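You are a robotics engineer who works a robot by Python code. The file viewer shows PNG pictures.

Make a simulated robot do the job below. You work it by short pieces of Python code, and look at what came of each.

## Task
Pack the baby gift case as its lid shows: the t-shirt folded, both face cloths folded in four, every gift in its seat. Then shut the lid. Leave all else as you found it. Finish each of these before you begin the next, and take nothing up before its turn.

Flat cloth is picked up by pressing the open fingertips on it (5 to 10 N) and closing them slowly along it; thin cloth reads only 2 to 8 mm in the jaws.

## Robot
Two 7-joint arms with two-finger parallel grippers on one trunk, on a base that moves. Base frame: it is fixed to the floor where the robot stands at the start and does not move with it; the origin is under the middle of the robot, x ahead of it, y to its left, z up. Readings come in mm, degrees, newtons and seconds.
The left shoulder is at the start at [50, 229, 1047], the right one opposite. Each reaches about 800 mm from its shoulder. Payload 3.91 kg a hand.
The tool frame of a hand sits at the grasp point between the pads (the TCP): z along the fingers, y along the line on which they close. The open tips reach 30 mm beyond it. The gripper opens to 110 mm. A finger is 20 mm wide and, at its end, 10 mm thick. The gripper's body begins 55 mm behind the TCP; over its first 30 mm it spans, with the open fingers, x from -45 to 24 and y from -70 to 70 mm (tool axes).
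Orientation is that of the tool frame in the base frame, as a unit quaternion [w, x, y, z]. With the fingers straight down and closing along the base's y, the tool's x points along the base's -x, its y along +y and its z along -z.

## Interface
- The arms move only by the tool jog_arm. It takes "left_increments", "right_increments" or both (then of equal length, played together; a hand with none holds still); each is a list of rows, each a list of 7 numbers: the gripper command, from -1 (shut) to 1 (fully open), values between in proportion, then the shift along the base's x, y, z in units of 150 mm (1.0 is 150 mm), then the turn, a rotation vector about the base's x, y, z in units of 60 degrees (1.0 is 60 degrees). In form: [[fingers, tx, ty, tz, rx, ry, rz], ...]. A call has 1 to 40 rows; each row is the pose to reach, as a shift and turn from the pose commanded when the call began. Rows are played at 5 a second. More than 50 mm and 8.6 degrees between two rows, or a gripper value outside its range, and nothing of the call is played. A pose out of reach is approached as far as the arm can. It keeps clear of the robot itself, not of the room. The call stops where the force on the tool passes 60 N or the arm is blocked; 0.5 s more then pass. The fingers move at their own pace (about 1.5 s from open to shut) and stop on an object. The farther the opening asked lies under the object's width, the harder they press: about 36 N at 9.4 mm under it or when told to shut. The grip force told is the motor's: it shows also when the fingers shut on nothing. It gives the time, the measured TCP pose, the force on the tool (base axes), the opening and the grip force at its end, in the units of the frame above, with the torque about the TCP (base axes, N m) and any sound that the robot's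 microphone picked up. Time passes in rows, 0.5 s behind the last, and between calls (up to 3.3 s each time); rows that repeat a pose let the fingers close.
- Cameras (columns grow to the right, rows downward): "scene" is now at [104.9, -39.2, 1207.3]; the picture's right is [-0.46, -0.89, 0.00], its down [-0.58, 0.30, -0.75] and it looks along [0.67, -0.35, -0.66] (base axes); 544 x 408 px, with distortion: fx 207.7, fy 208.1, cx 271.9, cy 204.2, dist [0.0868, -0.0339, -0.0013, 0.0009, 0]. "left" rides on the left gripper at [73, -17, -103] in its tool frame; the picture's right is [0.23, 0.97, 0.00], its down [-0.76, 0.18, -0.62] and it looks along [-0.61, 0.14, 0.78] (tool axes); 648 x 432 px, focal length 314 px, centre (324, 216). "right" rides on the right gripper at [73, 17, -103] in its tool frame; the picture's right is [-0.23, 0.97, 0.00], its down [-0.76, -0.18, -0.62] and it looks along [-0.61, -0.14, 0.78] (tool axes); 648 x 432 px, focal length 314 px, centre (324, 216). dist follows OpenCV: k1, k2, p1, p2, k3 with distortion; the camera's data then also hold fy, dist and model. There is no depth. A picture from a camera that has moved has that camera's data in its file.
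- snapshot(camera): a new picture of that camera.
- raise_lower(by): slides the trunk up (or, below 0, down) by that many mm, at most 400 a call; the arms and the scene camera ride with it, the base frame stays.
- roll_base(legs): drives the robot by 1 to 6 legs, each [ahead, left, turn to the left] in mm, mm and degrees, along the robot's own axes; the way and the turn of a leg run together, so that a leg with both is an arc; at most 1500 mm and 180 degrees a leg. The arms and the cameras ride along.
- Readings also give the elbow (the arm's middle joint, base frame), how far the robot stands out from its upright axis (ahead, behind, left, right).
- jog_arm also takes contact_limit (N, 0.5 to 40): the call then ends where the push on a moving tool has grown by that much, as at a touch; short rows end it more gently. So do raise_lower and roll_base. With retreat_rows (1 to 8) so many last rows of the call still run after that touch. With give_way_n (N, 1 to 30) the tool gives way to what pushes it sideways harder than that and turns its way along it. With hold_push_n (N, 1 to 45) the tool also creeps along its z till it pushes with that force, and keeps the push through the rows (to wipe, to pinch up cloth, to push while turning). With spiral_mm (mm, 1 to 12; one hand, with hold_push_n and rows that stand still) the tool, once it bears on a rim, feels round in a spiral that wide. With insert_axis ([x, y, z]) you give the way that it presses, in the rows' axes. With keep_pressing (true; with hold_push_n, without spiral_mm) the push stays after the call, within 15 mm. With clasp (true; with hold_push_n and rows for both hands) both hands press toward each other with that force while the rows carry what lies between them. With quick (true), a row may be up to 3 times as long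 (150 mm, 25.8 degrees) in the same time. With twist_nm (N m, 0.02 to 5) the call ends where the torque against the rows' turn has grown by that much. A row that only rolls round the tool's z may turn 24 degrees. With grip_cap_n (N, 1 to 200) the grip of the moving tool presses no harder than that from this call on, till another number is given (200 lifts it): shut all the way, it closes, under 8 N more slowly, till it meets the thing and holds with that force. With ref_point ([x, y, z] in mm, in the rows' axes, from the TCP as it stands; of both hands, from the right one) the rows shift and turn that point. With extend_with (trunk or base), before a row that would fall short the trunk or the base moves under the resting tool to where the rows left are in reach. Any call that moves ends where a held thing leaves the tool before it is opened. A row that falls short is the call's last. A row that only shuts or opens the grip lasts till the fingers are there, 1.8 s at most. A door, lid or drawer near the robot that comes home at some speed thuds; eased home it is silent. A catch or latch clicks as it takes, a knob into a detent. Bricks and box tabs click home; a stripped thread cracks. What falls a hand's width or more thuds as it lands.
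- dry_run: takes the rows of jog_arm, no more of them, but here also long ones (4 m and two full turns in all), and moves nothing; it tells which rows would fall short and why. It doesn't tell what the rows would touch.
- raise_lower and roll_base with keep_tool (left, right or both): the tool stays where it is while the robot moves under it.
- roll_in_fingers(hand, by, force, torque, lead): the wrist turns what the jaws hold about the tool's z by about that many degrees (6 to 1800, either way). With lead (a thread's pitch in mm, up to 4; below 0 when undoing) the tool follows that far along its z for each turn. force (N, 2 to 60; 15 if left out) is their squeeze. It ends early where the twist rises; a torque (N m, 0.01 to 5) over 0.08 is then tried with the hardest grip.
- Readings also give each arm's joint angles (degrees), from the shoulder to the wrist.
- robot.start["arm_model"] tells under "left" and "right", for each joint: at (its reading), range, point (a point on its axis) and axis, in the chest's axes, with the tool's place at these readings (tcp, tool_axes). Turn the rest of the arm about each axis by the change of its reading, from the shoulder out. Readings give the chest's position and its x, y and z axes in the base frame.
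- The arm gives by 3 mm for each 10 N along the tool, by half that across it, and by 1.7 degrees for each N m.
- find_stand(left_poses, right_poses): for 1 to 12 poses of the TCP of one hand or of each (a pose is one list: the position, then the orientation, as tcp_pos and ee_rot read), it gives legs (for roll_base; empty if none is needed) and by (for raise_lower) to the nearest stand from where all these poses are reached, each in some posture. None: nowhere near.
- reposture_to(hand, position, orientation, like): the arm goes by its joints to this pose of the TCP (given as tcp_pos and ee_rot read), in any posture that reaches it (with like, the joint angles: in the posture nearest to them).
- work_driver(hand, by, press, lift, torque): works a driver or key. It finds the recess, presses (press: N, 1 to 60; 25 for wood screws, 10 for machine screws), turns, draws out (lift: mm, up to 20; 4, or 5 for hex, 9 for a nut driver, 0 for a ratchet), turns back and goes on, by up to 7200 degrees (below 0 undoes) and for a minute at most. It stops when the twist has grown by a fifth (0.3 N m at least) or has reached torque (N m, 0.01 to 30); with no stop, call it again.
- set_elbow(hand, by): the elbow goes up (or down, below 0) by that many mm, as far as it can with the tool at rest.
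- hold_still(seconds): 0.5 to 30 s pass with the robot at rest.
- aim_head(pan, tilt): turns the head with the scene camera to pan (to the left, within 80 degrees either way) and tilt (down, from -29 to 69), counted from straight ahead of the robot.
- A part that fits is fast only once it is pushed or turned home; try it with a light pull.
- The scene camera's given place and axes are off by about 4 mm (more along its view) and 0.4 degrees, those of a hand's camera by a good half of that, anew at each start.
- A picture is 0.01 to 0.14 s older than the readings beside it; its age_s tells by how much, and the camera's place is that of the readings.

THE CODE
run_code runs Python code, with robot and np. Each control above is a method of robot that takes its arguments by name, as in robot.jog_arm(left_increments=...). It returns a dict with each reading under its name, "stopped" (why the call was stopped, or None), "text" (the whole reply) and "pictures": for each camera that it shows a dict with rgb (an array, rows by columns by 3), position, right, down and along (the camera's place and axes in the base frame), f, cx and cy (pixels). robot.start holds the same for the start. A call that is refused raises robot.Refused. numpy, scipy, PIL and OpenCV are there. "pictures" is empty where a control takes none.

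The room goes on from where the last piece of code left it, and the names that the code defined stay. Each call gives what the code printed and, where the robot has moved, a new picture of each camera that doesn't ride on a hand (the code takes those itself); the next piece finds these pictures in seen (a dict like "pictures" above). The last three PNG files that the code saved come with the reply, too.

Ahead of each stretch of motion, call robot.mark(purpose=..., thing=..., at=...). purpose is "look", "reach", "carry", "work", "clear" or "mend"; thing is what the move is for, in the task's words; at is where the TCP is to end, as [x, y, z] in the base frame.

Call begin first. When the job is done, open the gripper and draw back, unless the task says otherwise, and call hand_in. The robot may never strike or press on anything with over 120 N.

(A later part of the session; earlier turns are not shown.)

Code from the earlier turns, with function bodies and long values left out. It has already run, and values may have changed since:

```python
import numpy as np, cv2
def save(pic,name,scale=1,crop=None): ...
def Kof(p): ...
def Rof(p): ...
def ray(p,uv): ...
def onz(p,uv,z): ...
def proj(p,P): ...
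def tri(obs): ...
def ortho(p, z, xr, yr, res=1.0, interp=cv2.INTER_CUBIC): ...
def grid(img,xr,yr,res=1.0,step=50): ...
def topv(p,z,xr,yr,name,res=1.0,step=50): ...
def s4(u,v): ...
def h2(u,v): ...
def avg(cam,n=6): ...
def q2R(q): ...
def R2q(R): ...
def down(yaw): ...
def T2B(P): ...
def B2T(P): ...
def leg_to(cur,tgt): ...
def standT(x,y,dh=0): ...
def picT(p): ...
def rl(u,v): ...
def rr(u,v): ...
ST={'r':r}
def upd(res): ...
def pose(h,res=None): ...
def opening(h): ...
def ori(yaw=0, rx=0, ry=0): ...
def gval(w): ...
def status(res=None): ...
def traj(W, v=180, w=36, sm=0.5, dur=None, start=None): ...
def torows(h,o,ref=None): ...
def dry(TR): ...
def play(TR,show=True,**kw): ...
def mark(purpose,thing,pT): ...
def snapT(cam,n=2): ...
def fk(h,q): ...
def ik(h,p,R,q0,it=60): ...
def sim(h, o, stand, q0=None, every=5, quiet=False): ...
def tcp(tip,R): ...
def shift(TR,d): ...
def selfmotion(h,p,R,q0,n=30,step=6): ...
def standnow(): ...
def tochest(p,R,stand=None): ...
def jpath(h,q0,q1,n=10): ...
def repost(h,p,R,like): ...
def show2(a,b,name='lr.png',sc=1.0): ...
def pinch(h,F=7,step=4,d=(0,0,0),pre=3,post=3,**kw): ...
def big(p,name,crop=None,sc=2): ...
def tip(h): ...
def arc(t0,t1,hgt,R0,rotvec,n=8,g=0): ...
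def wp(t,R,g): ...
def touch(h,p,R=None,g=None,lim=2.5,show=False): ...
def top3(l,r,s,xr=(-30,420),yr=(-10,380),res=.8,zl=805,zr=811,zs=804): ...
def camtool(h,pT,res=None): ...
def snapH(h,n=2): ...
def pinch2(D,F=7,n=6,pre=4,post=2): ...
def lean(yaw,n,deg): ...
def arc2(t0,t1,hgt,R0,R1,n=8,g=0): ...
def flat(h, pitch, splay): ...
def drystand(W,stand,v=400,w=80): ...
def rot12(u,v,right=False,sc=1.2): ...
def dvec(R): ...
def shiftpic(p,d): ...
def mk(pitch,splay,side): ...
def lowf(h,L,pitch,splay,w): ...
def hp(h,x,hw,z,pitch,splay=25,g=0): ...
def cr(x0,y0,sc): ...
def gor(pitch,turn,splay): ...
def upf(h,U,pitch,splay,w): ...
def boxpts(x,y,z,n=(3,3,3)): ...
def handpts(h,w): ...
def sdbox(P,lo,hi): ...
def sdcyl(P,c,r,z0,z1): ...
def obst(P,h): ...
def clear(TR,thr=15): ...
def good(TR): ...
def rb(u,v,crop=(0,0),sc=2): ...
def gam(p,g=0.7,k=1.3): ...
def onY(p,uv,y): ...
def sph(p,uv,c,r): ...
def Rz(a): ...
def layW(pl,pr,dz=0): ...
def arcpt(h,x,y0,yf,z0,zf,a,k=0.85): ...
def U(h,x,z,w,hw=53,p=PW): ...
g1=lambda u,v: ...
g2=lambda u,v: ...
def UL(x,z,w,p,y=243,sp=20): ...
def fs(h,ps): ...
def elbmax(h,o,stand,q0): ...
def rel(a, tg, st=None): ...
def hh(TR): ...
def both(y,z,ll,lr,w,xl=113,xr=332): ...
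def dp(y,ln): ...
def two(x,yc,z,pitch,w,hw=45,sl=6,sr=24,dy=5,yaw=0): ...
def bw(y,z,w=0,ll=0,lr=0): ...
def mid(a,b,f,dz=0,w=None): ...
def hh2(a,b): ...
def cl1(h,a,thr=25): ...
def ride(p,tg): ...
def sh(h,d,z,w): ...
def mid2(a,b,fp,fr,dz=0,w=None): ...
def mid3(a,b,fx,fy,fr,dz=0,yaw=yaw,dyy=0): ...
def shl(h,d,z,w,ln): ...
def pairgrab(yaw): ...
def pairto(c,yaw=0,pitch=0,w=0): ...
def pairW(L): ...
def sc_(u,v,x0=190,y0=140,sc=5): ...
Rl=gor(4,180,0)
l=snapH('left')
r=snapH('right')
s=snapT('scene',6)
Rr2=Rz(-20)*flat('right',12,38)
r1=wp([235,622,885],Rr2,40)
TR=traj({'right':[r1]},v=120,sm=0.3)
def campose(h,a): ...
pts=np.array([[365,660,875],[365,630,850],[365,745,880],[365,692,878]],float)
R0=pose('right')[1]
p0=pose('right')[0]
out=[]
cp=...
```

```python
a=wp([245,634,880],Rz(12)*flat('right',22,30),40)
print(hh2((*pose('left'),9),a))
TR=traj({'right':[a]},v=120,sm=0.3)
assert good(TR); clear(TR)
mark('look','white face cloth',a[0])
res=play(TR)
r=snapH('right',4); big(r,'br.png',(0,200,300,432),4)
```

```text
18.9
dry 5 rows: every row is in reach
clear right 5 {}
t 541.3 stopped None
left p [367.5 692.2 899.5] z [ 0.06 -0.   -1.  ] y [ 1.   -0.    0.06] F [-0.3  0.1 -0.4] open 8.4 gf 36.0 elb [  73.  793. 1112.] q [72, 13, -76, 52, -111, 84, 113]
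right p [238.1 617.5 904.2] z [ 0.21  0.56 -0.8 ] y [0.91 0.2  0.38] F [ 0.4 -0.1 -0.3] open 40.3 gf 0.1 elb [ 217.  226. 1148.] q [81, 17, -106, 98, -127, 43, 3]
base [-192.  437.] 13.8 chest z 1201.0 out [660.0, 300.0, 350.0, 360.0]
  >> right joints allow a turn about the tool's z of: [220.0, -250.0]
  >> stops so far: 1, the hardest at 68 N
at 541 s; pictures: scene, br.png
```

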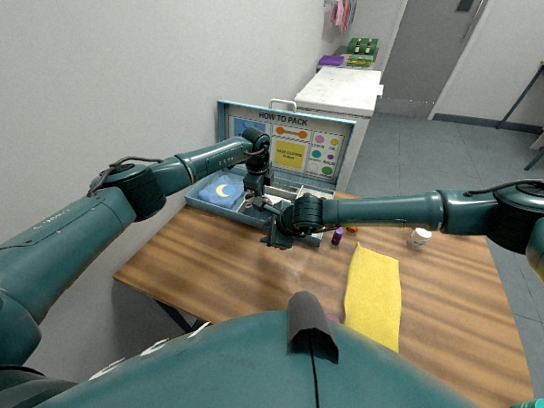

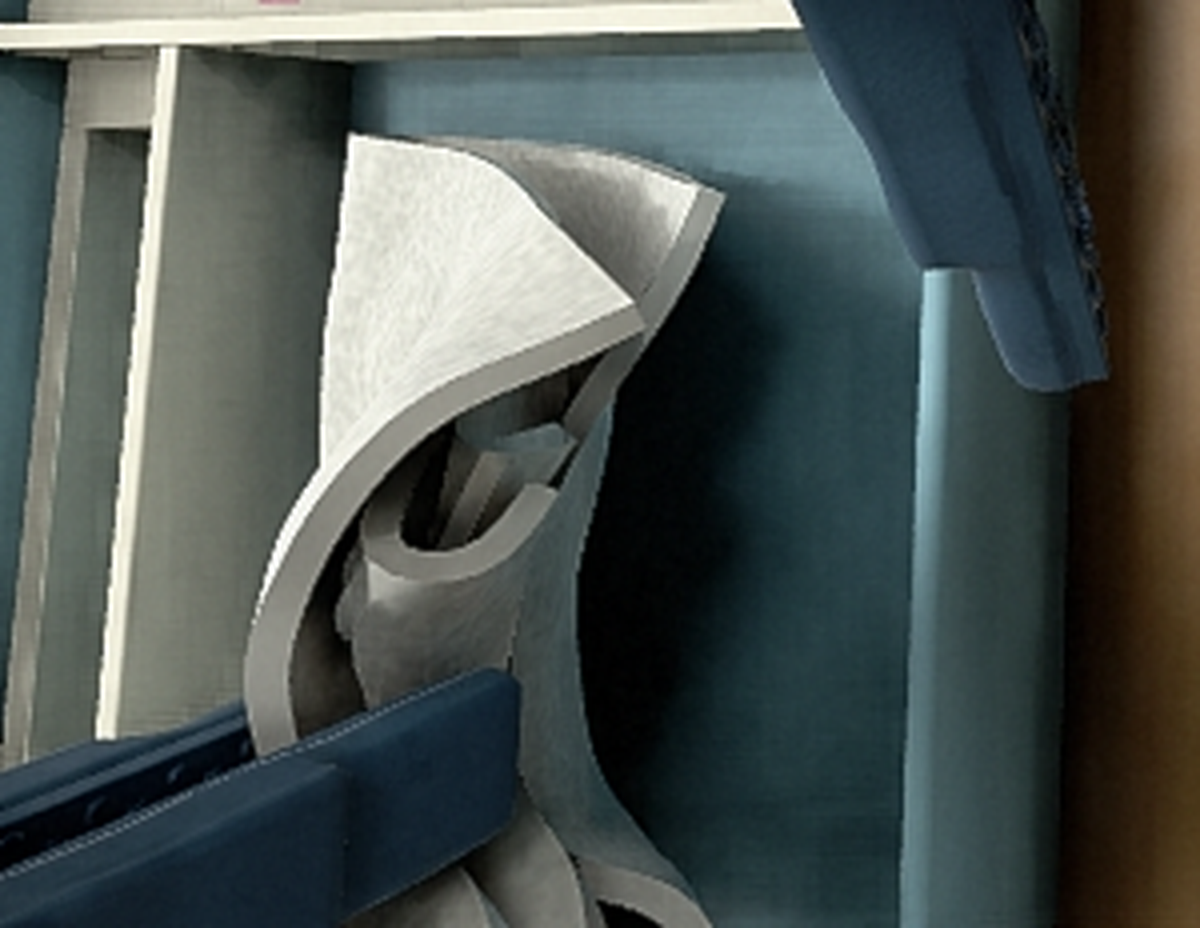

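```python
W=[wp([360,684,850],Rl,0),wp([349,688,828],Rl,0),wp([346,688,823],Rl,0),wp([346,688,823],Rl,20),wp([339,688,825],Rl,20),wp([339,688,850],Rl,22),wp([345,696,905],gor(4,180,-3),30)]
TR=traj({'left':W},v=[60,50,40,40,40,70,110],sm=0.3,dur=[0,0,0,0.7,0,0,0])
assert good(TR); clear(TR); hh(TR)
mark('mend','white face cloth',TR['left'][-1][0])
res=play(TR)
l=snapH('left'); r=snapH('right',4); big(r,'br.png',(0,200,300,432),4); big(l,'bl.png',(130,150,520,432),2.5)
s=snapT('scene',6); save(s,'s.png',12,(230,175,305,232))
```

```text
dry 16 rows: every row is in reach
clear left 16 {('fing', 'case'): (3.4, 11)}
hand-hand 3
t 550.3 stopped None
left p [342.5 697.7 934.4] z [ 0.07 -0.05 -1.  ] y [1.   0.   0.07] F [-0.4  0.1 -0.1] open 28.8 gf 0.0 elb [  55.  831. 1119.] q [73, 21, -74, 66, -108, 87, 118]
right p [238.2 617.1 903.7] z [ 0.21  0.56 -0.8 ] y [0.91 0.2  0.37] F [ 0.7 -0.4 -0.3] open 40.3 gf 0.1 elb [ 217.  226. 1148.] q [81, 17, -106, 98, -127, 43, 3]
base [-192.  437.] 13.8 chest z 1201.0 out [640.0, 300.0, 400.0, 360.0]
  >> left joints allow a turn about the tool's z of: [290.0, -70.0]
  >> stops so far: 1, the hardest at 68 N
at 550 s; pictures: scene, br.png, bl.png, s.png
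```

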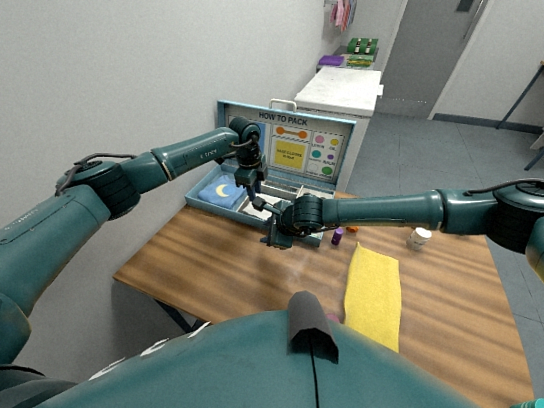

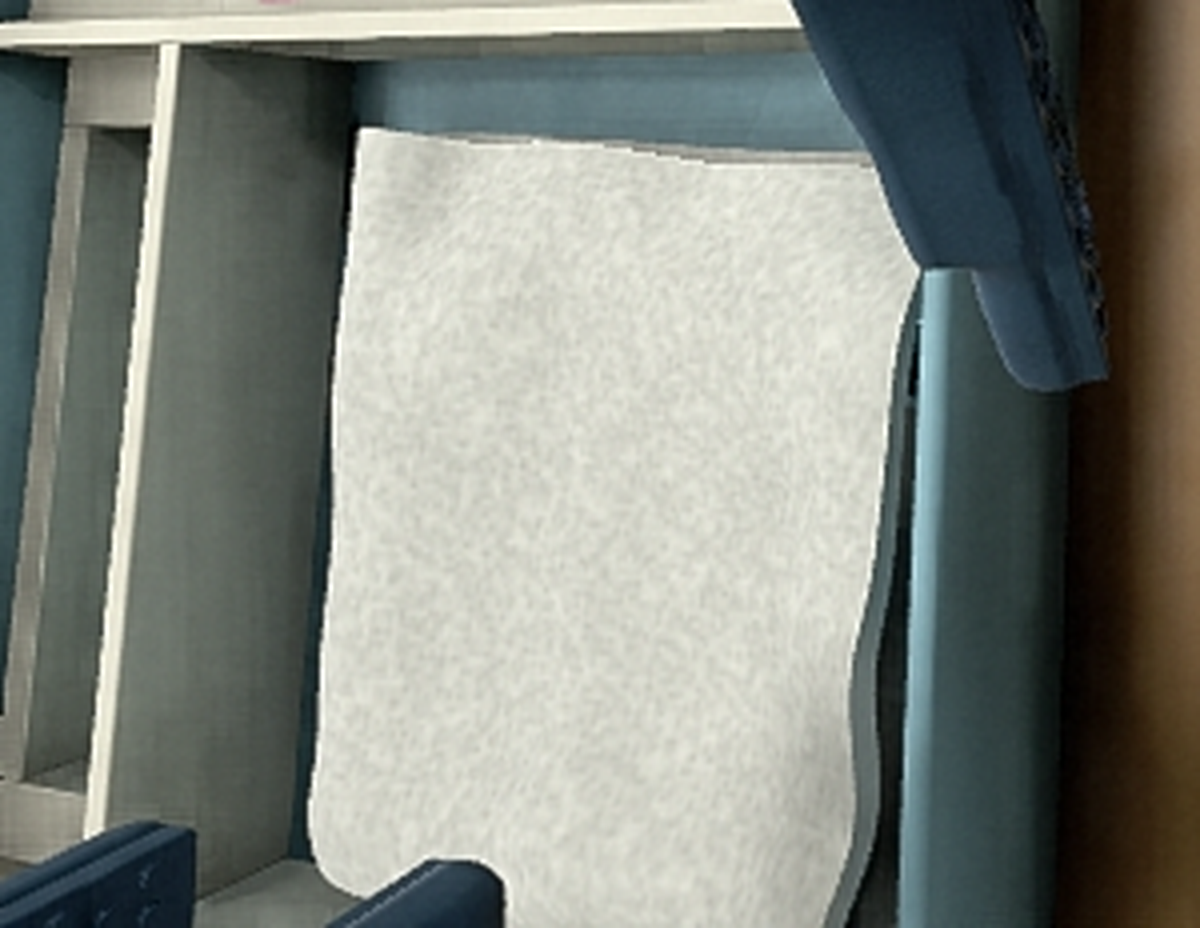

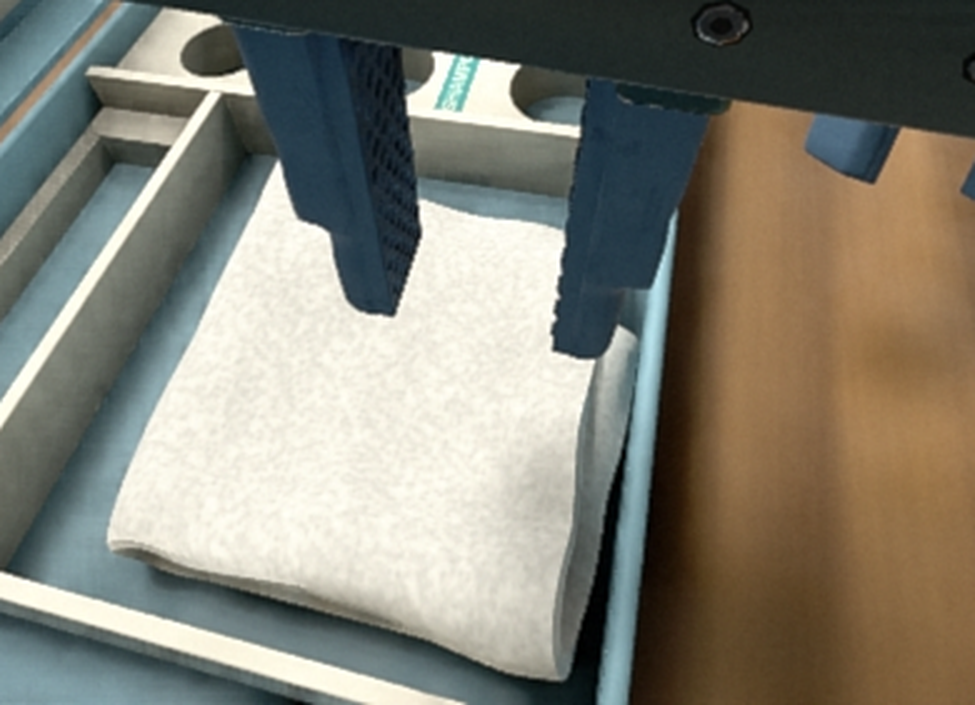

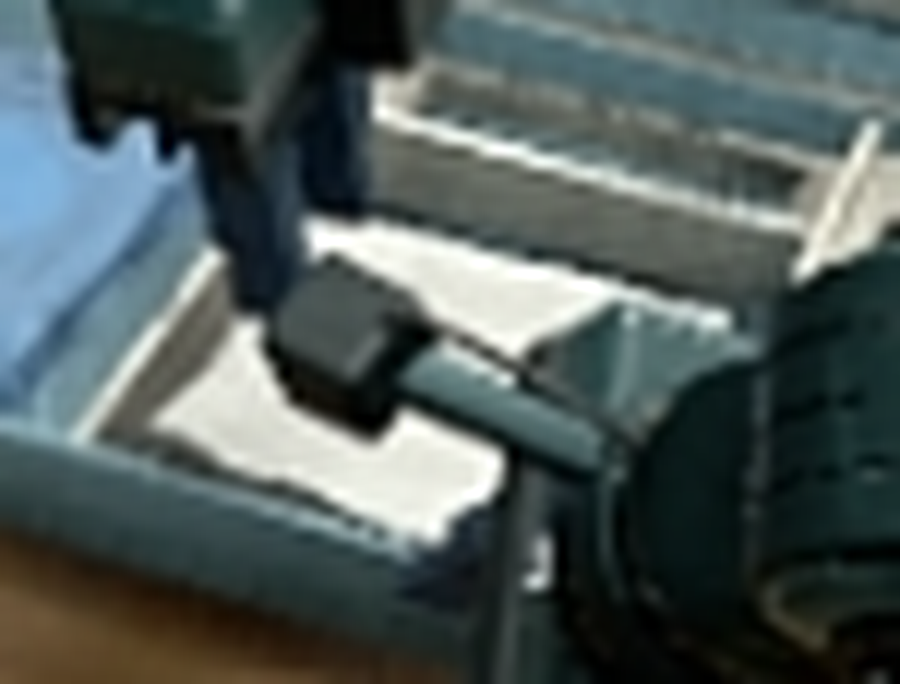

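```python
s=snapT('scene',4)
top3(l,r,None,xr=(290,490),yr=(570,780),res=.4,zl=820,zr=826)
topv(s,806,(60,400),(200,460),'ty.png',res=.6)
KW=dict(hw=43,sl=7,sr=22)
ql=np.array(ST['r']['left_joint angles']); qr=np.array(ST['r']['right_joint angles'])
seq=[two(300,560,930,0,40,**KW),two(260,440,930,0,40,**KW),two(225,320,900,0,40,**KW),two(225,320,806,0,40,**KW),two(225,320,930,0,40,**KW),two(225,330,1000,0,40,**KW),two(260,500,1000,0,40,**KW),two(362,675,990,5,40,**KW)]
sim('left',[x[0] for x in seq],standnow(),q0=ql,every=1); sim('right',[x[1] for x in seq],standnow(),q0=qr,every=1)
print(cl1('left',seq[3][0],40),cl1('right',seq[3][1],40))
print([ (j['range']) for j in robot.start['arm_model']['left']['joints']] if 'joints' in robot.start['arm_model']['left'] else robot.start['arm_model']['left'].keys())
```

```text
left 0 [300. 607. 960.] q [72, 18, -72, 77, -104, 93, 132] err 0.3 0.0 elb [  64.  813. 1115.] wr [ 300.  630. 1148.]
left 1 [260. 487. 960.] q [71, 5, -75, 81, -107, 94, 148] err 0.0 0.0 elb [  86.  751. 1106.] wr [ 260.  510. 1148.]
left 2 [225. 367. 930.] q [69, -12, -81, 73, -111, 90, 158] err 0.0 0.0 elb [  93.  659. 1095.] wr [ 225.  390. 1118.]
left 3 [225. 367. 836.] q [61, -12, -88, 64, -116, 79, 153] err 0.2 0.0 elb [  77.  649. 1058.] wr [ 225.  390. 1024.]
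left 4 [225. 367. 960.] q [72, -12, -79, 74, -109, 92, 159] err 0.0 0.0 elb [  99.  660. 1111.] wr [ 225.  390. 1148.]
left 5 [ 225.  377. 1030.] q [78, -11, -73, 77, -104, 99, 160] err 0.1 0.0 elb [ 107.  666. 1143.] wr [ 225.  400. 1218.]
left 6 [ 260.  547. 1030.] q [76, 13, -68, 87, -101, 102, 146] err 0.1 0.0 elb [  79.  794. 1133.] wr [ 260.  570. 1218.]
left 7 [ 359.  722. 1020.] q [78, 21, -63, 61, -107, 96, 111] err 0.0 0.0 elb [  62.  832. 1147.] wr [ 343.  745. 1208.]
right 0 [299. 511. 967.] q [92, 30, -103, 94, -83, 57, -15] err 0.3 0.0 elb [ 214.  158. 1205.] wr [ 299.  439. 1143.]
right 1 [259. 391. 967.] q [94, 54, -106, 114, -86, 56, -18] err 0.0 0.0 elb [ 162.   43. 1209.] wr [ 259.  319. 1143.]
right 2 [224. 271. 937.] q [92, 77, -110, 123, -87, 56, -35] err 0.0 0.0 elb [  67.  -43. 1197.] wr [ 224.  200. 1113.]
right 3 [224. 271. 843.] q [82, 70, -117, 115, -95, 41, -35] err 0.0 0.0 elb [  94.  -23. 1174.] wr [ 224.  200. 1019.]
right 4 [224. 271. 967.] q [97, 78, -109, 125, -84, 60, -34] err 0.0 0.0 elb [  61.  -46. 1204.] wr [ 224.  200. 1143.]
right 5 [ 224.  281. 1037.] q [104, 78, -103, 126, -76, 70, -31] err 0.1 0.0 elb [  63.  -44. 1218.] wr [ 224.  210. 1213.]
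right 6 [ 259.  451. 1037.] q [102, 43, -102, 111, -79, 62, -12] err 0.0 0.0 elb [ 186.   90. 1246.] wr [ 259.  379. 1213.]
right 7 [ 359.  626. 1027.] q [95, 7, -100, 62, -77, 62, -24] err 0.0 0.0 elb [ 215.  284. 1227.] wr [ 343.  555. 1202.]
{('fing', 'table'): 4.3} {('fing', 'table'): 4.3}
dict_keys(['at', 'range', 'point', 'axis', 'slides', 'tcp', 'tool_axes'])
at 550 s; pictures: top.png, ty.png
```

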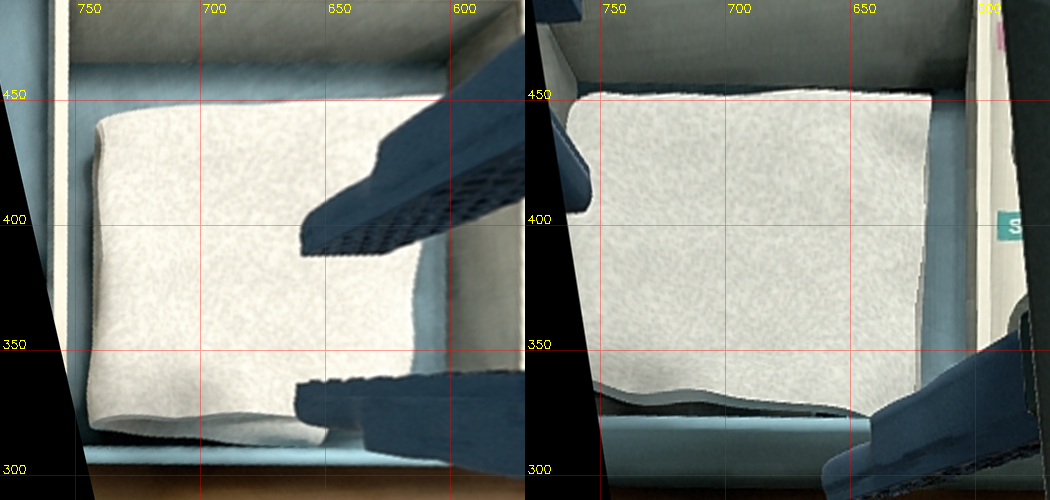

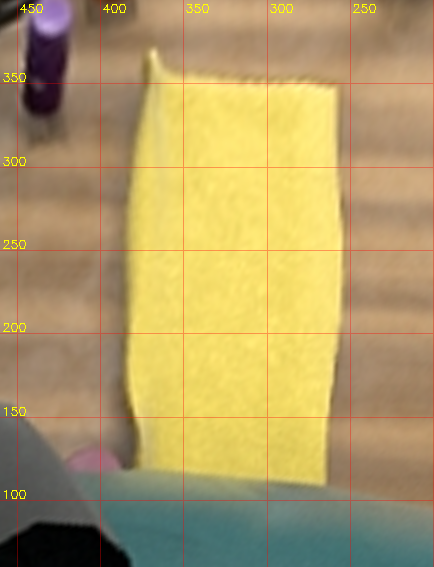

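```python
cy=(225,318)
pg=two(*cy,860,0,40,**KW); m1=two(280,560,925,2,36,**KW); m2=two(235,400,915,0,40,**KW)
W={'left':[wp([320,640,925],gor(3,180,-5),34),m2[0],pg[0]],'right':[wp([245,520,915],Rz(5)*flat('right',10,26),40),m2[1],pg[1]]}
TR=traj(W,v=[170,200,130],sm=0.6)
assert good(TR); clear(TR,25); print([float(hh2(a,b)) for a,b in zip(TR['left'],TR['right'])])
```

```text
dry 16 rows: every row is in reach
clear left 16 {}
clear right 16 {}
[31.8, 25.7, 18.2, 19.1, 25.1, 25.2, 19.3, 11.8, 4.4, 4.0, 4.5, 8.7, 8.8, 8.8, 8.8, 8.8]
at 550 s; pictures: scene
```

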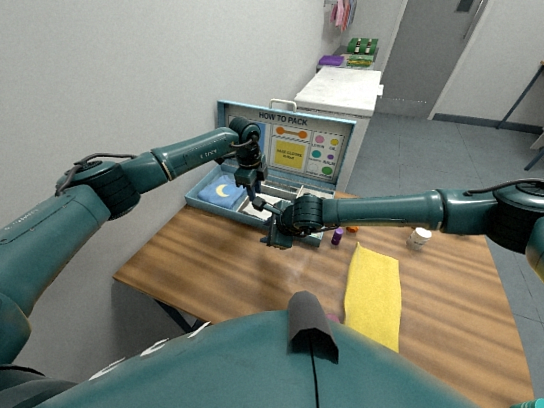

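```python
W['left'][1]=(m2[0][0]+[0,25,0],m2[0][1],40)
TR=traj(W,v=[170,200,130],sm=0.6)
assert good(TR); clear(TR,25)
mark('reach','yellow face cloth',pg[0][0])
res=play(TR)
l=snapH('left'); r=snapH('right'); s=snapT('scene')
top3(l,r,None,xr=(70,380),yr=(220,420),res=.4,zl=806,zr=812); show2(l,r)
```

```text
dry 16 rows: every row is in reach
clear left 16 {}
clear right 16 {}
t 554.3 stopped None
left p [226.1 364.6 890.2] z [ 0.   -0.12 -0.99] y [1. 0. 0.] F [-0.3  0.3  0.1] open 39.1 gf 0.0 elb [  85.  653. 1075.] q [65, -12, -83, 69, -115, 86, 156]
right p [224.  269.3 897. ] z [ 0.01  0.37 -0.93] y [ 1.   -0.    0.01] F [ 0.3 -0.1  0. ] open 40.3 gf 0.2 elb [  74.  -37. 1185.] q [85, 76, -111, 120, -92, 50, -35]
base [-192.  437.] 13.8 chest z 1200.0 out [450.0, 300.0, 300.0, 590.0]
  >> left joints allow a turn about the tool's z of: [330.0, -20.0]
  >> right joints allow a turn about the tool's z of: [200.0, -130.0]
  >> stops so far: 1, the hardest at 68 N
at 554 s; pictures: scene, top.png, lr.png
```

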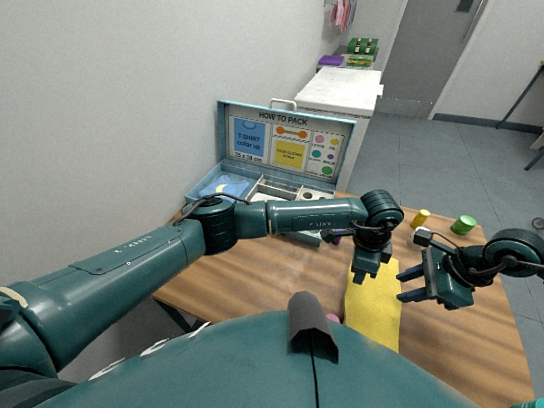

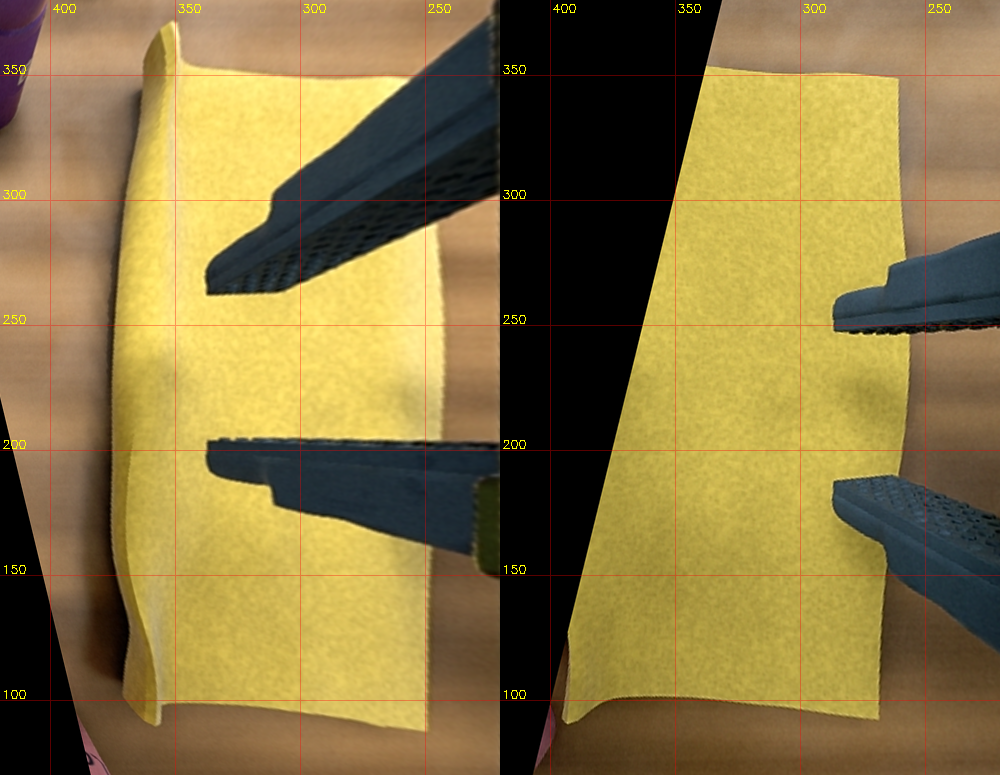

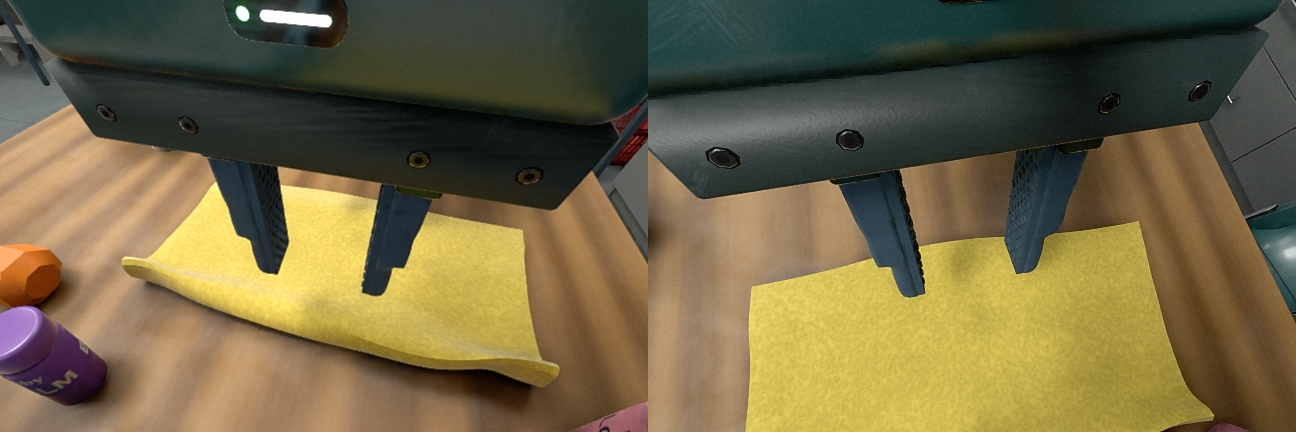

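```python
KW=dict(hw=40,sl=8,sr=24,dy=10)
cy=(224,320)
a=two(*cy,835,0,40,**KW); b=two(*cy,811,0,40,**KW)
print(hh2(*b))
TR=traj({'left':[a[0],b[0]],'right':[a[1],b[1]]},v=[90,50],sm=0.4)
assert good(TR); clear(TR)
mark('reach','yellow face cloth',b[0][0])
res=play(TR,show=False)
if not res['stopped']:
    mark('work','yellow face cloth',b[0][0])
    res=pinch2({'left':[0,0,0],'right':[0,0,0]},F=9,n=5)
print(tip('left'),tip('right'))
l=snapH('left'); r=snapH('right'); show2(l,r)
```

```text
6.2
dry 6 rows: every row is in reach
clear left 6 {('fing', 'table'): (9.1, 6)}
clear right 6 {('fing', 'table'): (8.9, 6)}
t 559.8 stopped None
left p [222.8 362.7 838.4] z [ 0.   -0.14 -0.99] y [ 1.   -0.01  0.  ] F [ 0.9 -0.9  7.6] open 7.8 gf 27.3 elb [  74.  650. 1051.] q [60, -12, -86, 65, -117, 80, 152]
right p [223.9 281.9 843.6] z [ 0.    0.41 -0.91] y [1.   0.   0.01] F [ 0.2 -0.6  9.3] open 7.8 gf 26.8 elb [  97.  -21. 1170.] q [80, 70, -115, 115, -94, 40, -36]
base [-192.  437.] 13.8 chest z 1199.3 out [450.0, 300.0, 300.0, 580.0]
  >> left joints allow a turn about the tool's z of: [320.0, -20.0]
  >> right joints allow a turn about the tool's z of: [200.0, -130.0]
  >> stops so far: 1, the hardest at 68 N
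[222.82826582 358.33635341 808.71200437] [223.98214314 294.0744876  816.18752908]
at 560 s; pictures: scene, lr.png
```

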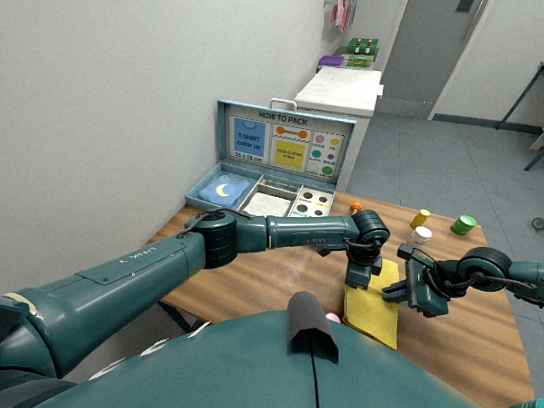

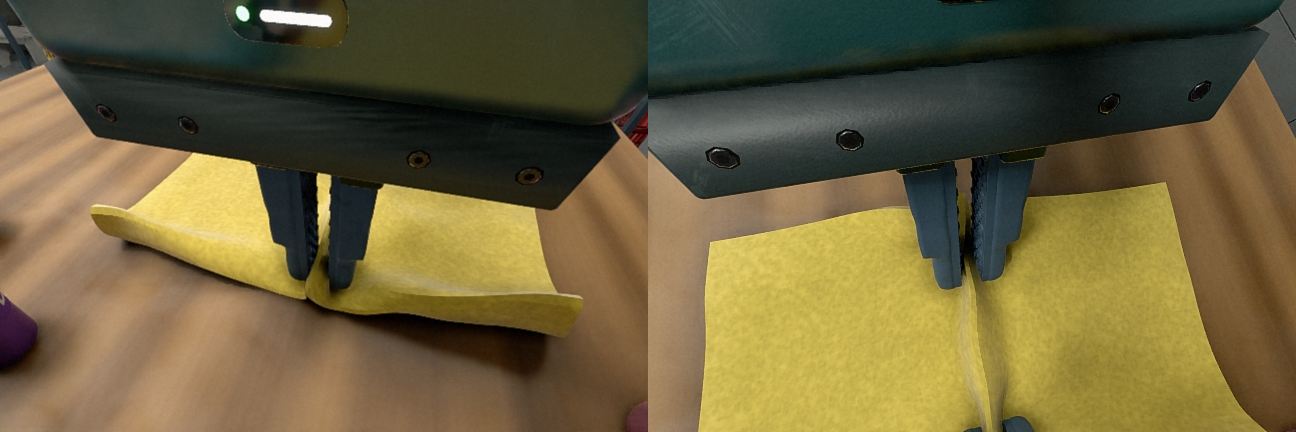

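```python
PG,c0=pairgrab(0); print(c0,{h:PG[h][0].round(1) for h in PG})
PG['left']=(PG['left'][0]-[0,1,0],PG['left'][1]); 
L=[pairto([c0[0],c0[1],870],0,0),pairto([c0[0],c0[1]+8,950],0,0),pairto([228,400,998],0,0),pairto([255,570,998],0,0),pairto([300,665,990],0,0),pairto([312,684,978],0,0)]
TR=traj(pairW(L),v=[90,110,140,170,130,70],sm=0.6)
assert good(TR); clear(TR,25); print(elbmax('left',TR['left'],standnow(),ST['r']['left_joint angles']))
mark('carry','yellow face cloth',TR['left'][-1][0])
res=play(TR)
l=snapH('left'); r=snapH('right'); show2(l,r)
s=snapT('scene'); save(s,'s.png',5,(190,140,350,270))
```

```text
[223.40520448 326.2054205  807.94976672] {'left': array([-0.6, 32.1,  0.8]), 'right': array([  0.6, -32.1,   8.2])}
dry 24 rows: every row is in reach
clear left 24 {('fing', 'table'): (8.0, 1)}
clear right 24 {('fing', 'table'): (6.3, 1)}
(860, np.float64(0.3), array([  74.86131681,   27.05607542,  -63.9665812 ,   72.28431371,
       -101.58195797,   99.55800794,  117.24905181]))
t 565.2 stopped None
left p [ 311.4  719.7 1003.7] z [ 0.   -0.14 -0.99] y [ 1.   -0.01  0.  ] F [ 0.1  0.  -0.1] open 7.8 gf 27.2 elb [  39.  861. 1136.] q [75, 28, -66, 72, -101, 98, 117]
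right p [ 311.3  639.1 1009.7] z [-0.    0.41 -0.91] y [1.   0.01 0.  ] F [ 0.4 -0.4  0. ] open 7.4 gf 25.9 elb [ 217.  277. 1210.] q [92, 8, -97, 70, -79, 61, -17]
base [-192.  437.] 13.8 chest z 1200.6 out [620.0, 300.0, 430.0, 320.0]
  >> left joints allow a turn about the tool's z of: [290.0, -50.0]
  >> right joints allow a turn about the tool's z of: [220.0, -150.0]
  >> stops so far: 1, the hardest at 68 N
at 566 s; pictures: scene, lr.png, s.png
```

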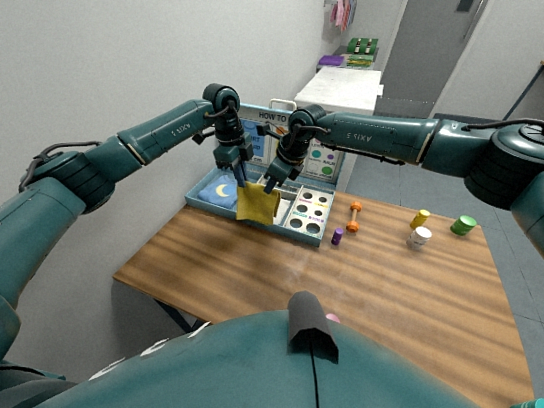

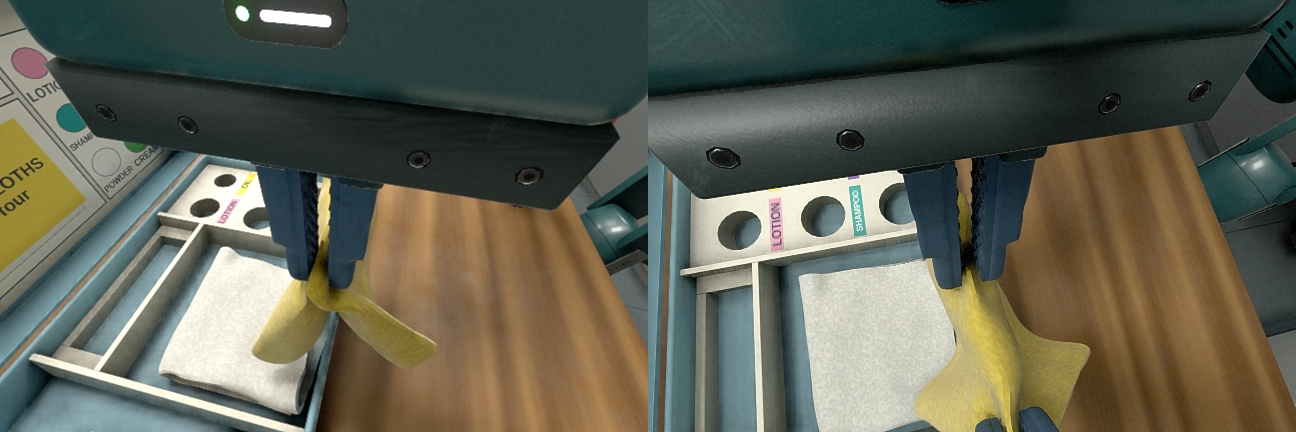

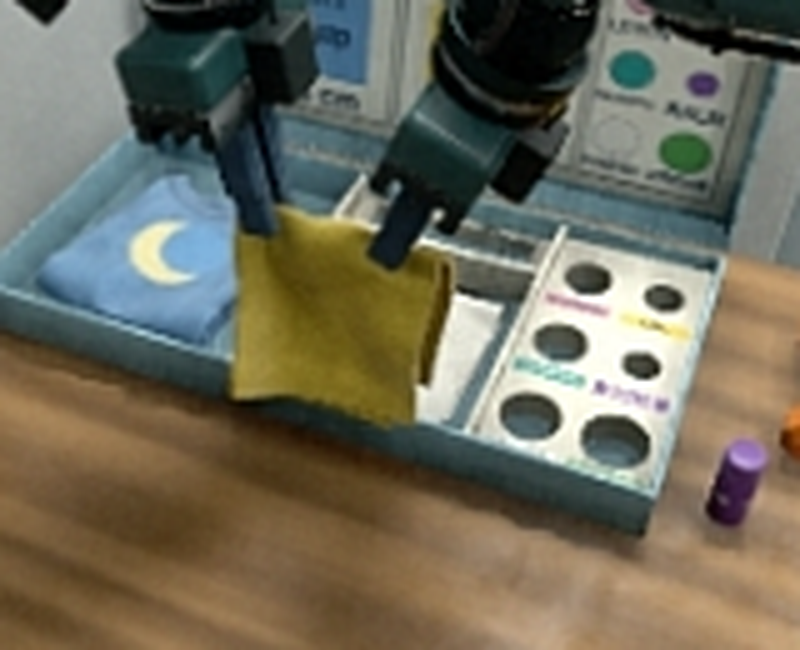

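```python
print('nearL',tri([(l,rot12(430,352,sc=1)),(s,sc_(234,398)),]))
print('nearL r',tri([(l,rot12(434,348,sc=1)),(r,rot12(1089,350,True,sc=1))]))
print('farL r',tri([(l,rot12(254,352,sc=1)),(r,rot12(916,408,True,sc=1))]))
for nm,uv in (('farL',rot12(256,355,sc=1)),('farL2',rot12(285,362,sc=1))): print(nm,[onz(l,uv,z).round() for z in (860,870,880)])
for nm,uv in (('nearR',sc_(414,422)),('farR',sc_(430,385))): print(nm,[onz(s,uv,z).round() for z in (855,865,875)])
print('white near-left corner',tri([(l,rot12(300,412,sc=1)),(s,sc_(262,345))]))
big(l,'bl.png',(130,200,470,432),3)
```

```text
nearL (array([239.89361282, 713.89312837, 903.16565325]), [array([-2.4, -3.1]), array([ 0.7, -0.3])])
nearL r (array([240.25196488, 716.01267576, 918.48436691]), [array([-5. ,  0.5]), array([ 4.2, -1.4])])
farL r (array([353.15948936, 731.77144279, 887.22511768]), [array([2. , 0.1]), array([-1.8,  1. ])])
farL [array([357., 723., 860.]), array([354., 727., 870.]), array([352., 731., 880.])]
farL2 [array([335., 723., 860.]), array([333., 727., 870.]), array([331., 730., 880.])]
nearR [array([297., 628., 855.]), array([289., 624., 865.]), array([282., 621., 875.])]
farR [array([329., 629., 855.]), array([321., 626., 865.]), array([313., 623., 875.])]
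white near-left corner (array([318.06448362, 748.07000645, 854.76934933]), [array([2.5, 4.7]), array([-0.9,  0.4])])
at 566 s; pictures: bl.png
```

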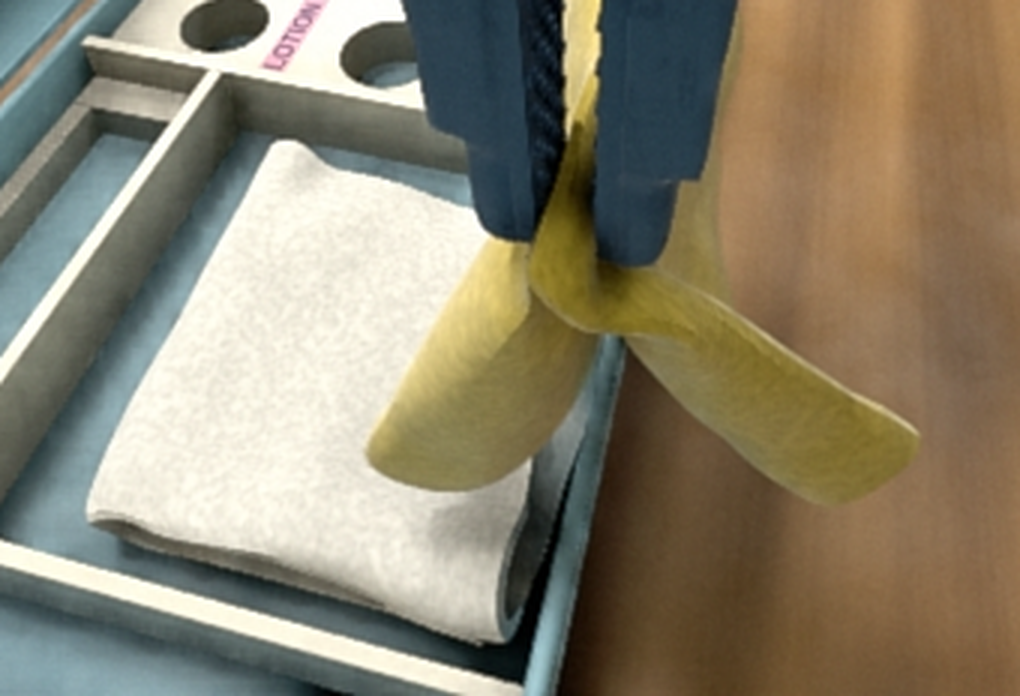

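```python
L=[pairto([311,692,945],0,0),pairto([324,692,927],0,2),pairto([356,689,910],0,7),pairto([396,686,881],0,12),pairto([426,683,853],0,16),pairto([438,682,841],0,18)]
TR=traj(pairW(L),v=[60,55,65,70,60,40],sm=0.4)
assert good(TR); clear(TR)
mark('carry','yellow face cloth',TR['left'][-1][0])
res=play(TR)
l=snapH('left'); r=snapH('right'); show2(l,r)
s=snapT('scene'); save(s,'s.png',5,(190,140,350,270))
```

```text
dry 18 rows: every row is in reach
clear left 18 {}
clear right 18 {('fing', 'case'): (14.7, 18)}
t 569.7 stopped None
left p [428.5 717.5 870.9] z [ 0.3  -0.14 -0.94] y [ 0.95 -0.01  0.3 ] F [-0.5 -0.9  1.2] open 7.4 gf 25.4 elb [  77.  771. 1097.] q [69, 9, -68, 34, -110, 64, 95]
right p [429.9 638.1 875.4] z [ 0.28  0.41 -0.87] y [0.95 0.   0.31] F [0.1 1.2 1.1] open 7.1 gf 25.1 elb [ 191.  340. 1126.] q [77, -4, -101, 34, -88, 44, -41]
base [-192.  437.] 13.8 chest z 1200.6 out [720.0, 300.0, 330.0, 300.0]
  >> left joints allow a turn about the tool's z of: [270.0, -80.0]
  >> right joints allow a turn about the tool's z of: [210.0, -130.0]
  >> stops so far: 1, the hardest at 68 N
at 570 s; pictures: scene, lr.png, s.png
```

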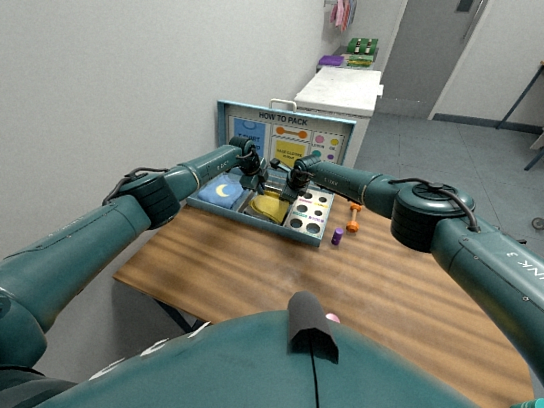

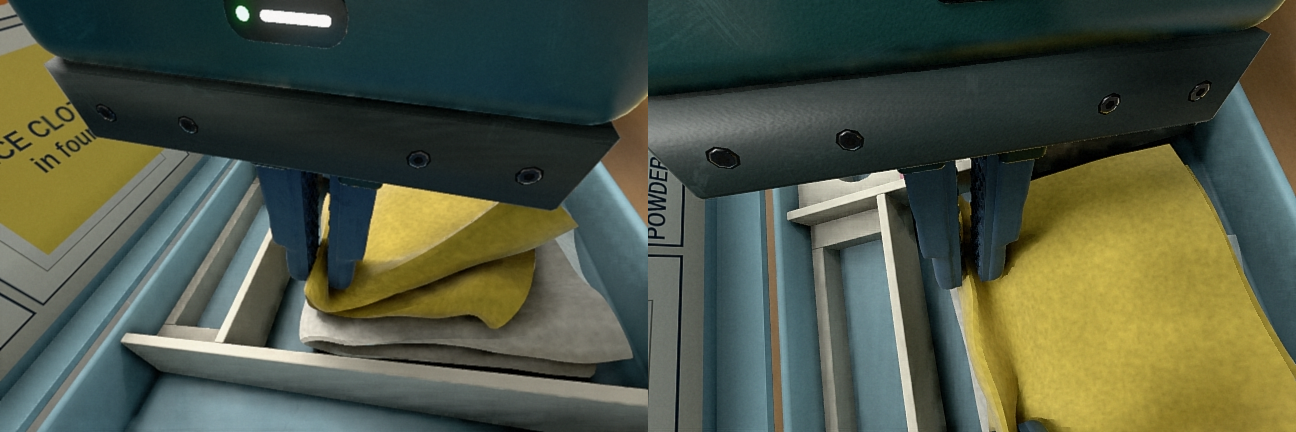

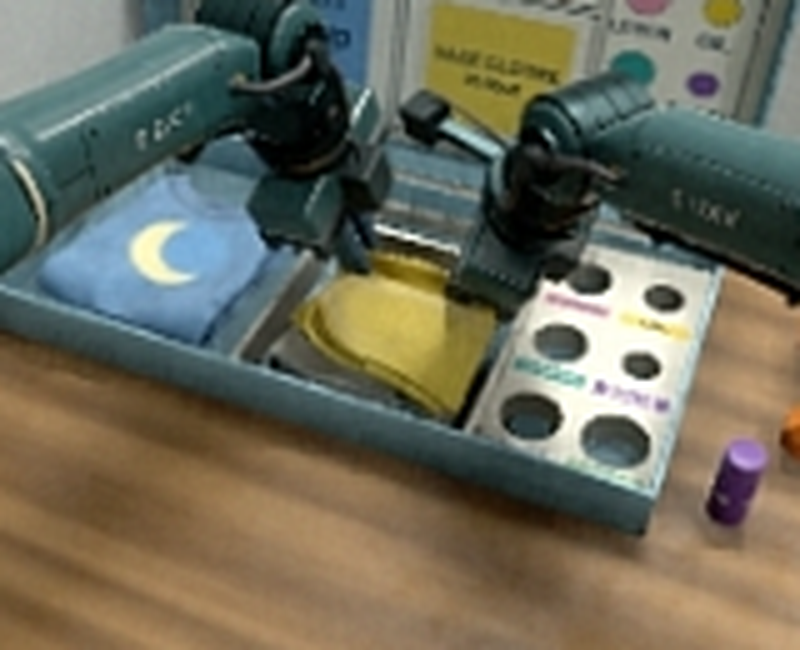

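```python
s=snapT('scene',8); save(s,'s.png',14,(236,180,298,228))
l=snapH('left',4); big(l,'bl.png',(270,160,648,400),3)
r=snapH('right',4); big(r,'br.png',(280,120,648,432),2.5)
```

```text
at 570 s; pictures: s.png, bl.png, br.png
```

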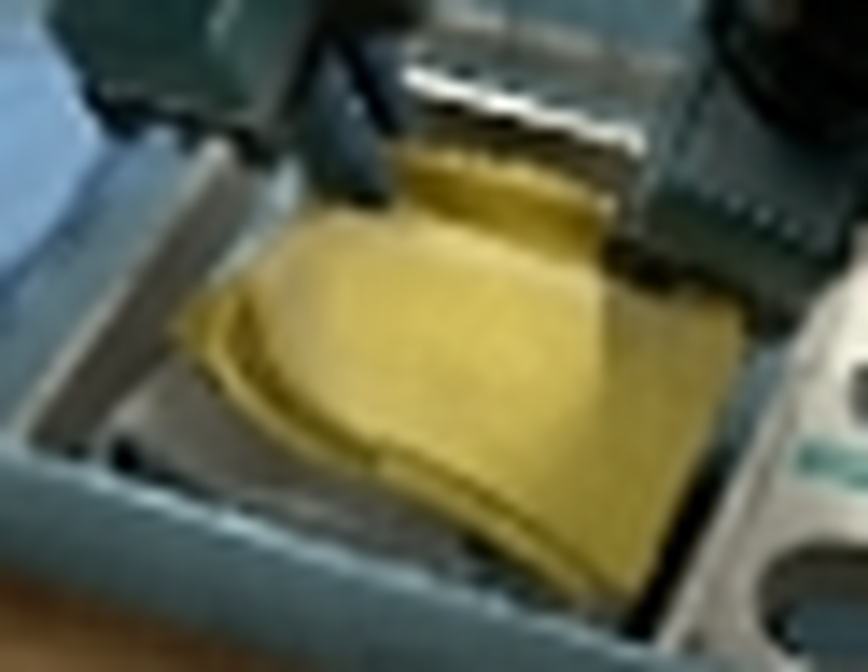

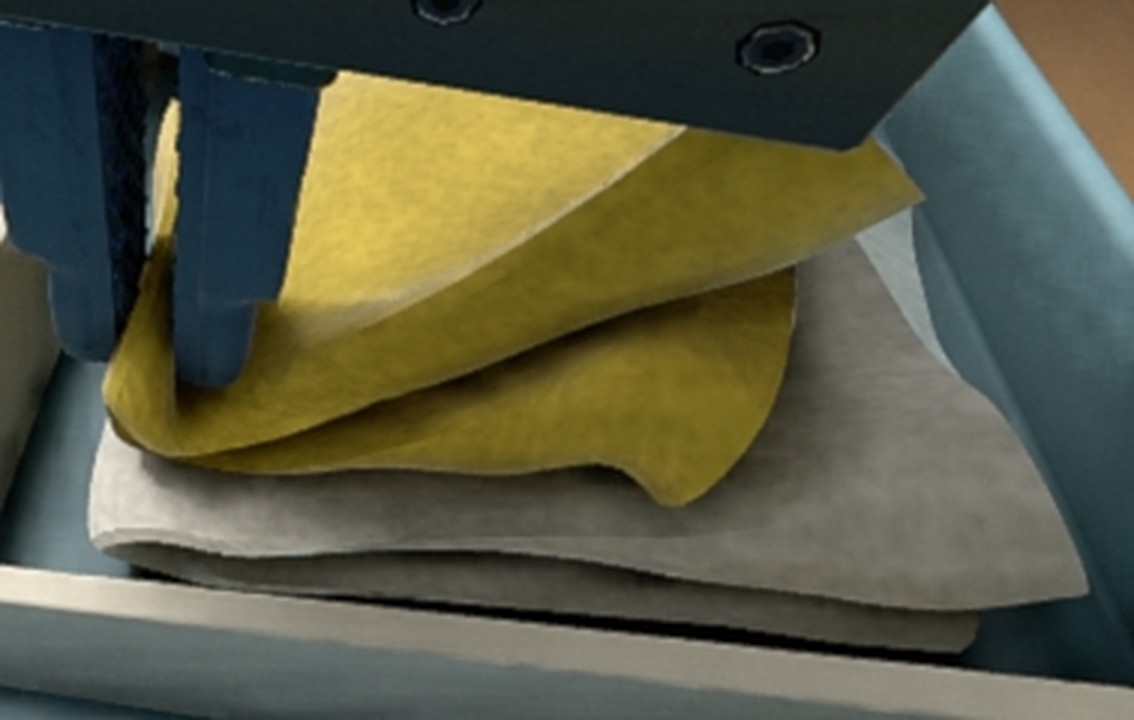

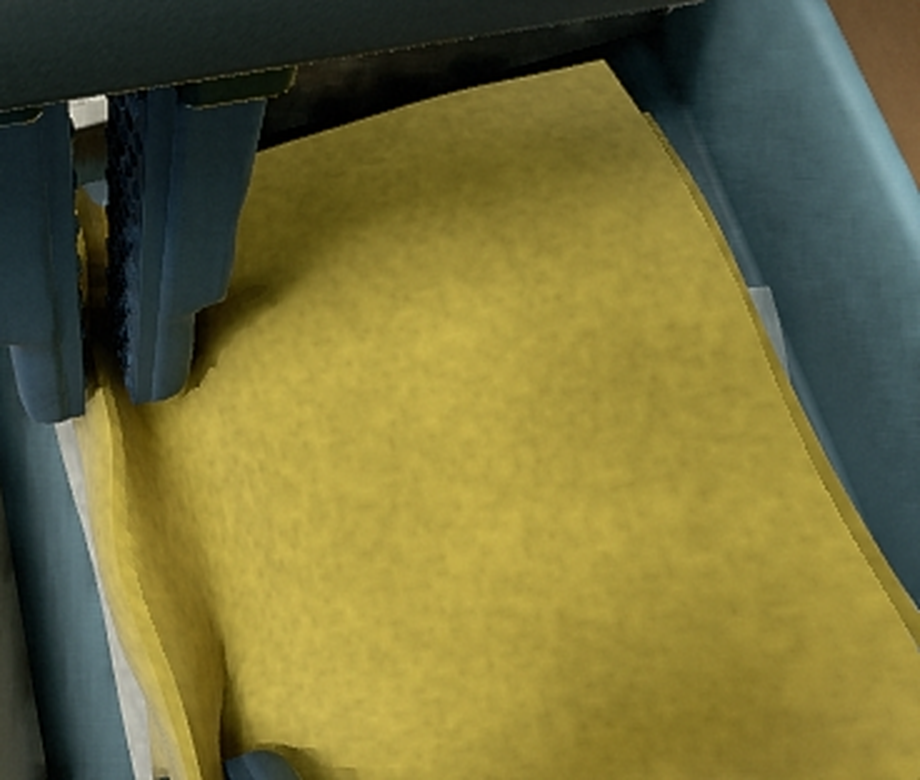

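```python
L=[pairto([438,682,842],0,18,19),pairto([446,682,847],0,18,19),pairto([452,682,853],0,18,19),pairto([450,682,872],0,17,20),pairto([415,680,912],0,12,28),pairto([375,678,925],0,6,36)]
W=pairW(L); W['right'][-1]=(W['right'][-1][0]+[-5,-25,0],)+W['right'][-1][1:]
TR=traj(W,v=[50,40,40,70,110,110],sm=0.35,dur=[0.6,0,0,0,0,0])
assert good(TR); clear(TR)
```

```text
dry 14 rows: every row is in reach
clear left 14 {('fing', 'case'): (10.7, 5)}
clear right 14 {('fing', 'case'): (7.4, 5)}
at 570 s; pictures: scene
```

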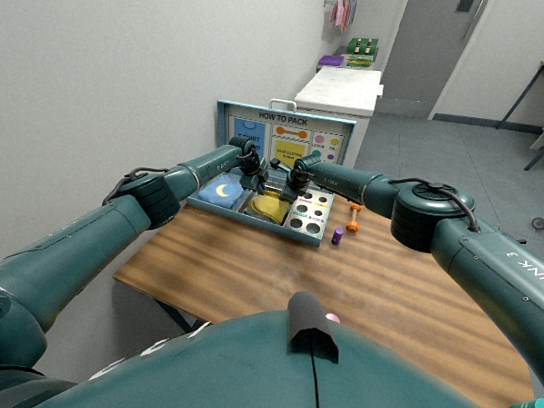

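```python
mark('clear','yellow face cloth',TR['left'][-1][0])
res=play(TR)
l=snapH('left'); r=snapH('right'); show2(l,r)
s=snapT('scene',6); save(s,'s.png',14,(236,180,298,228))
top3(l,r,None,xr=(290,490),yr=(570,780),res=.4,zl=840,zr=846)
```

```text
t 573.1 stopped None
left p [371.8 713.6 955. ] z [ 0.11 -0.14 -0.98] y [ 0.99 -0.01  0.11] F [-0.2 -0.   0. ] open 35.6 gf 0.1 elb [  63.  821. 1123.] q [74, 19, -68, 56, -106, 86, 109]
right p [367.7 608.9 960.4] z [ 0.1   0.4  -0.91] y [0.99 0.01 0.11] F [0.9 0.2 0.2] open 35.3 gf 0.0 elb [ 220.  266. 1187.] q [89, 10, -101, 64, -82, 55, -26]
base [-192.  437.] 13.8 chest z 1197.9 out [670.0, 300.0, 390.0, 330.0]
  >> left joints allow a turn about the tool's z of: [280.0, -60.0]
  >> right joints allow a turn about the tool's z of: [200.0, -140.0]
  >> stops so far: 1, the hardest at 68 N
at 573 s; pictures: scene, lr.png, s.png, top.png
```

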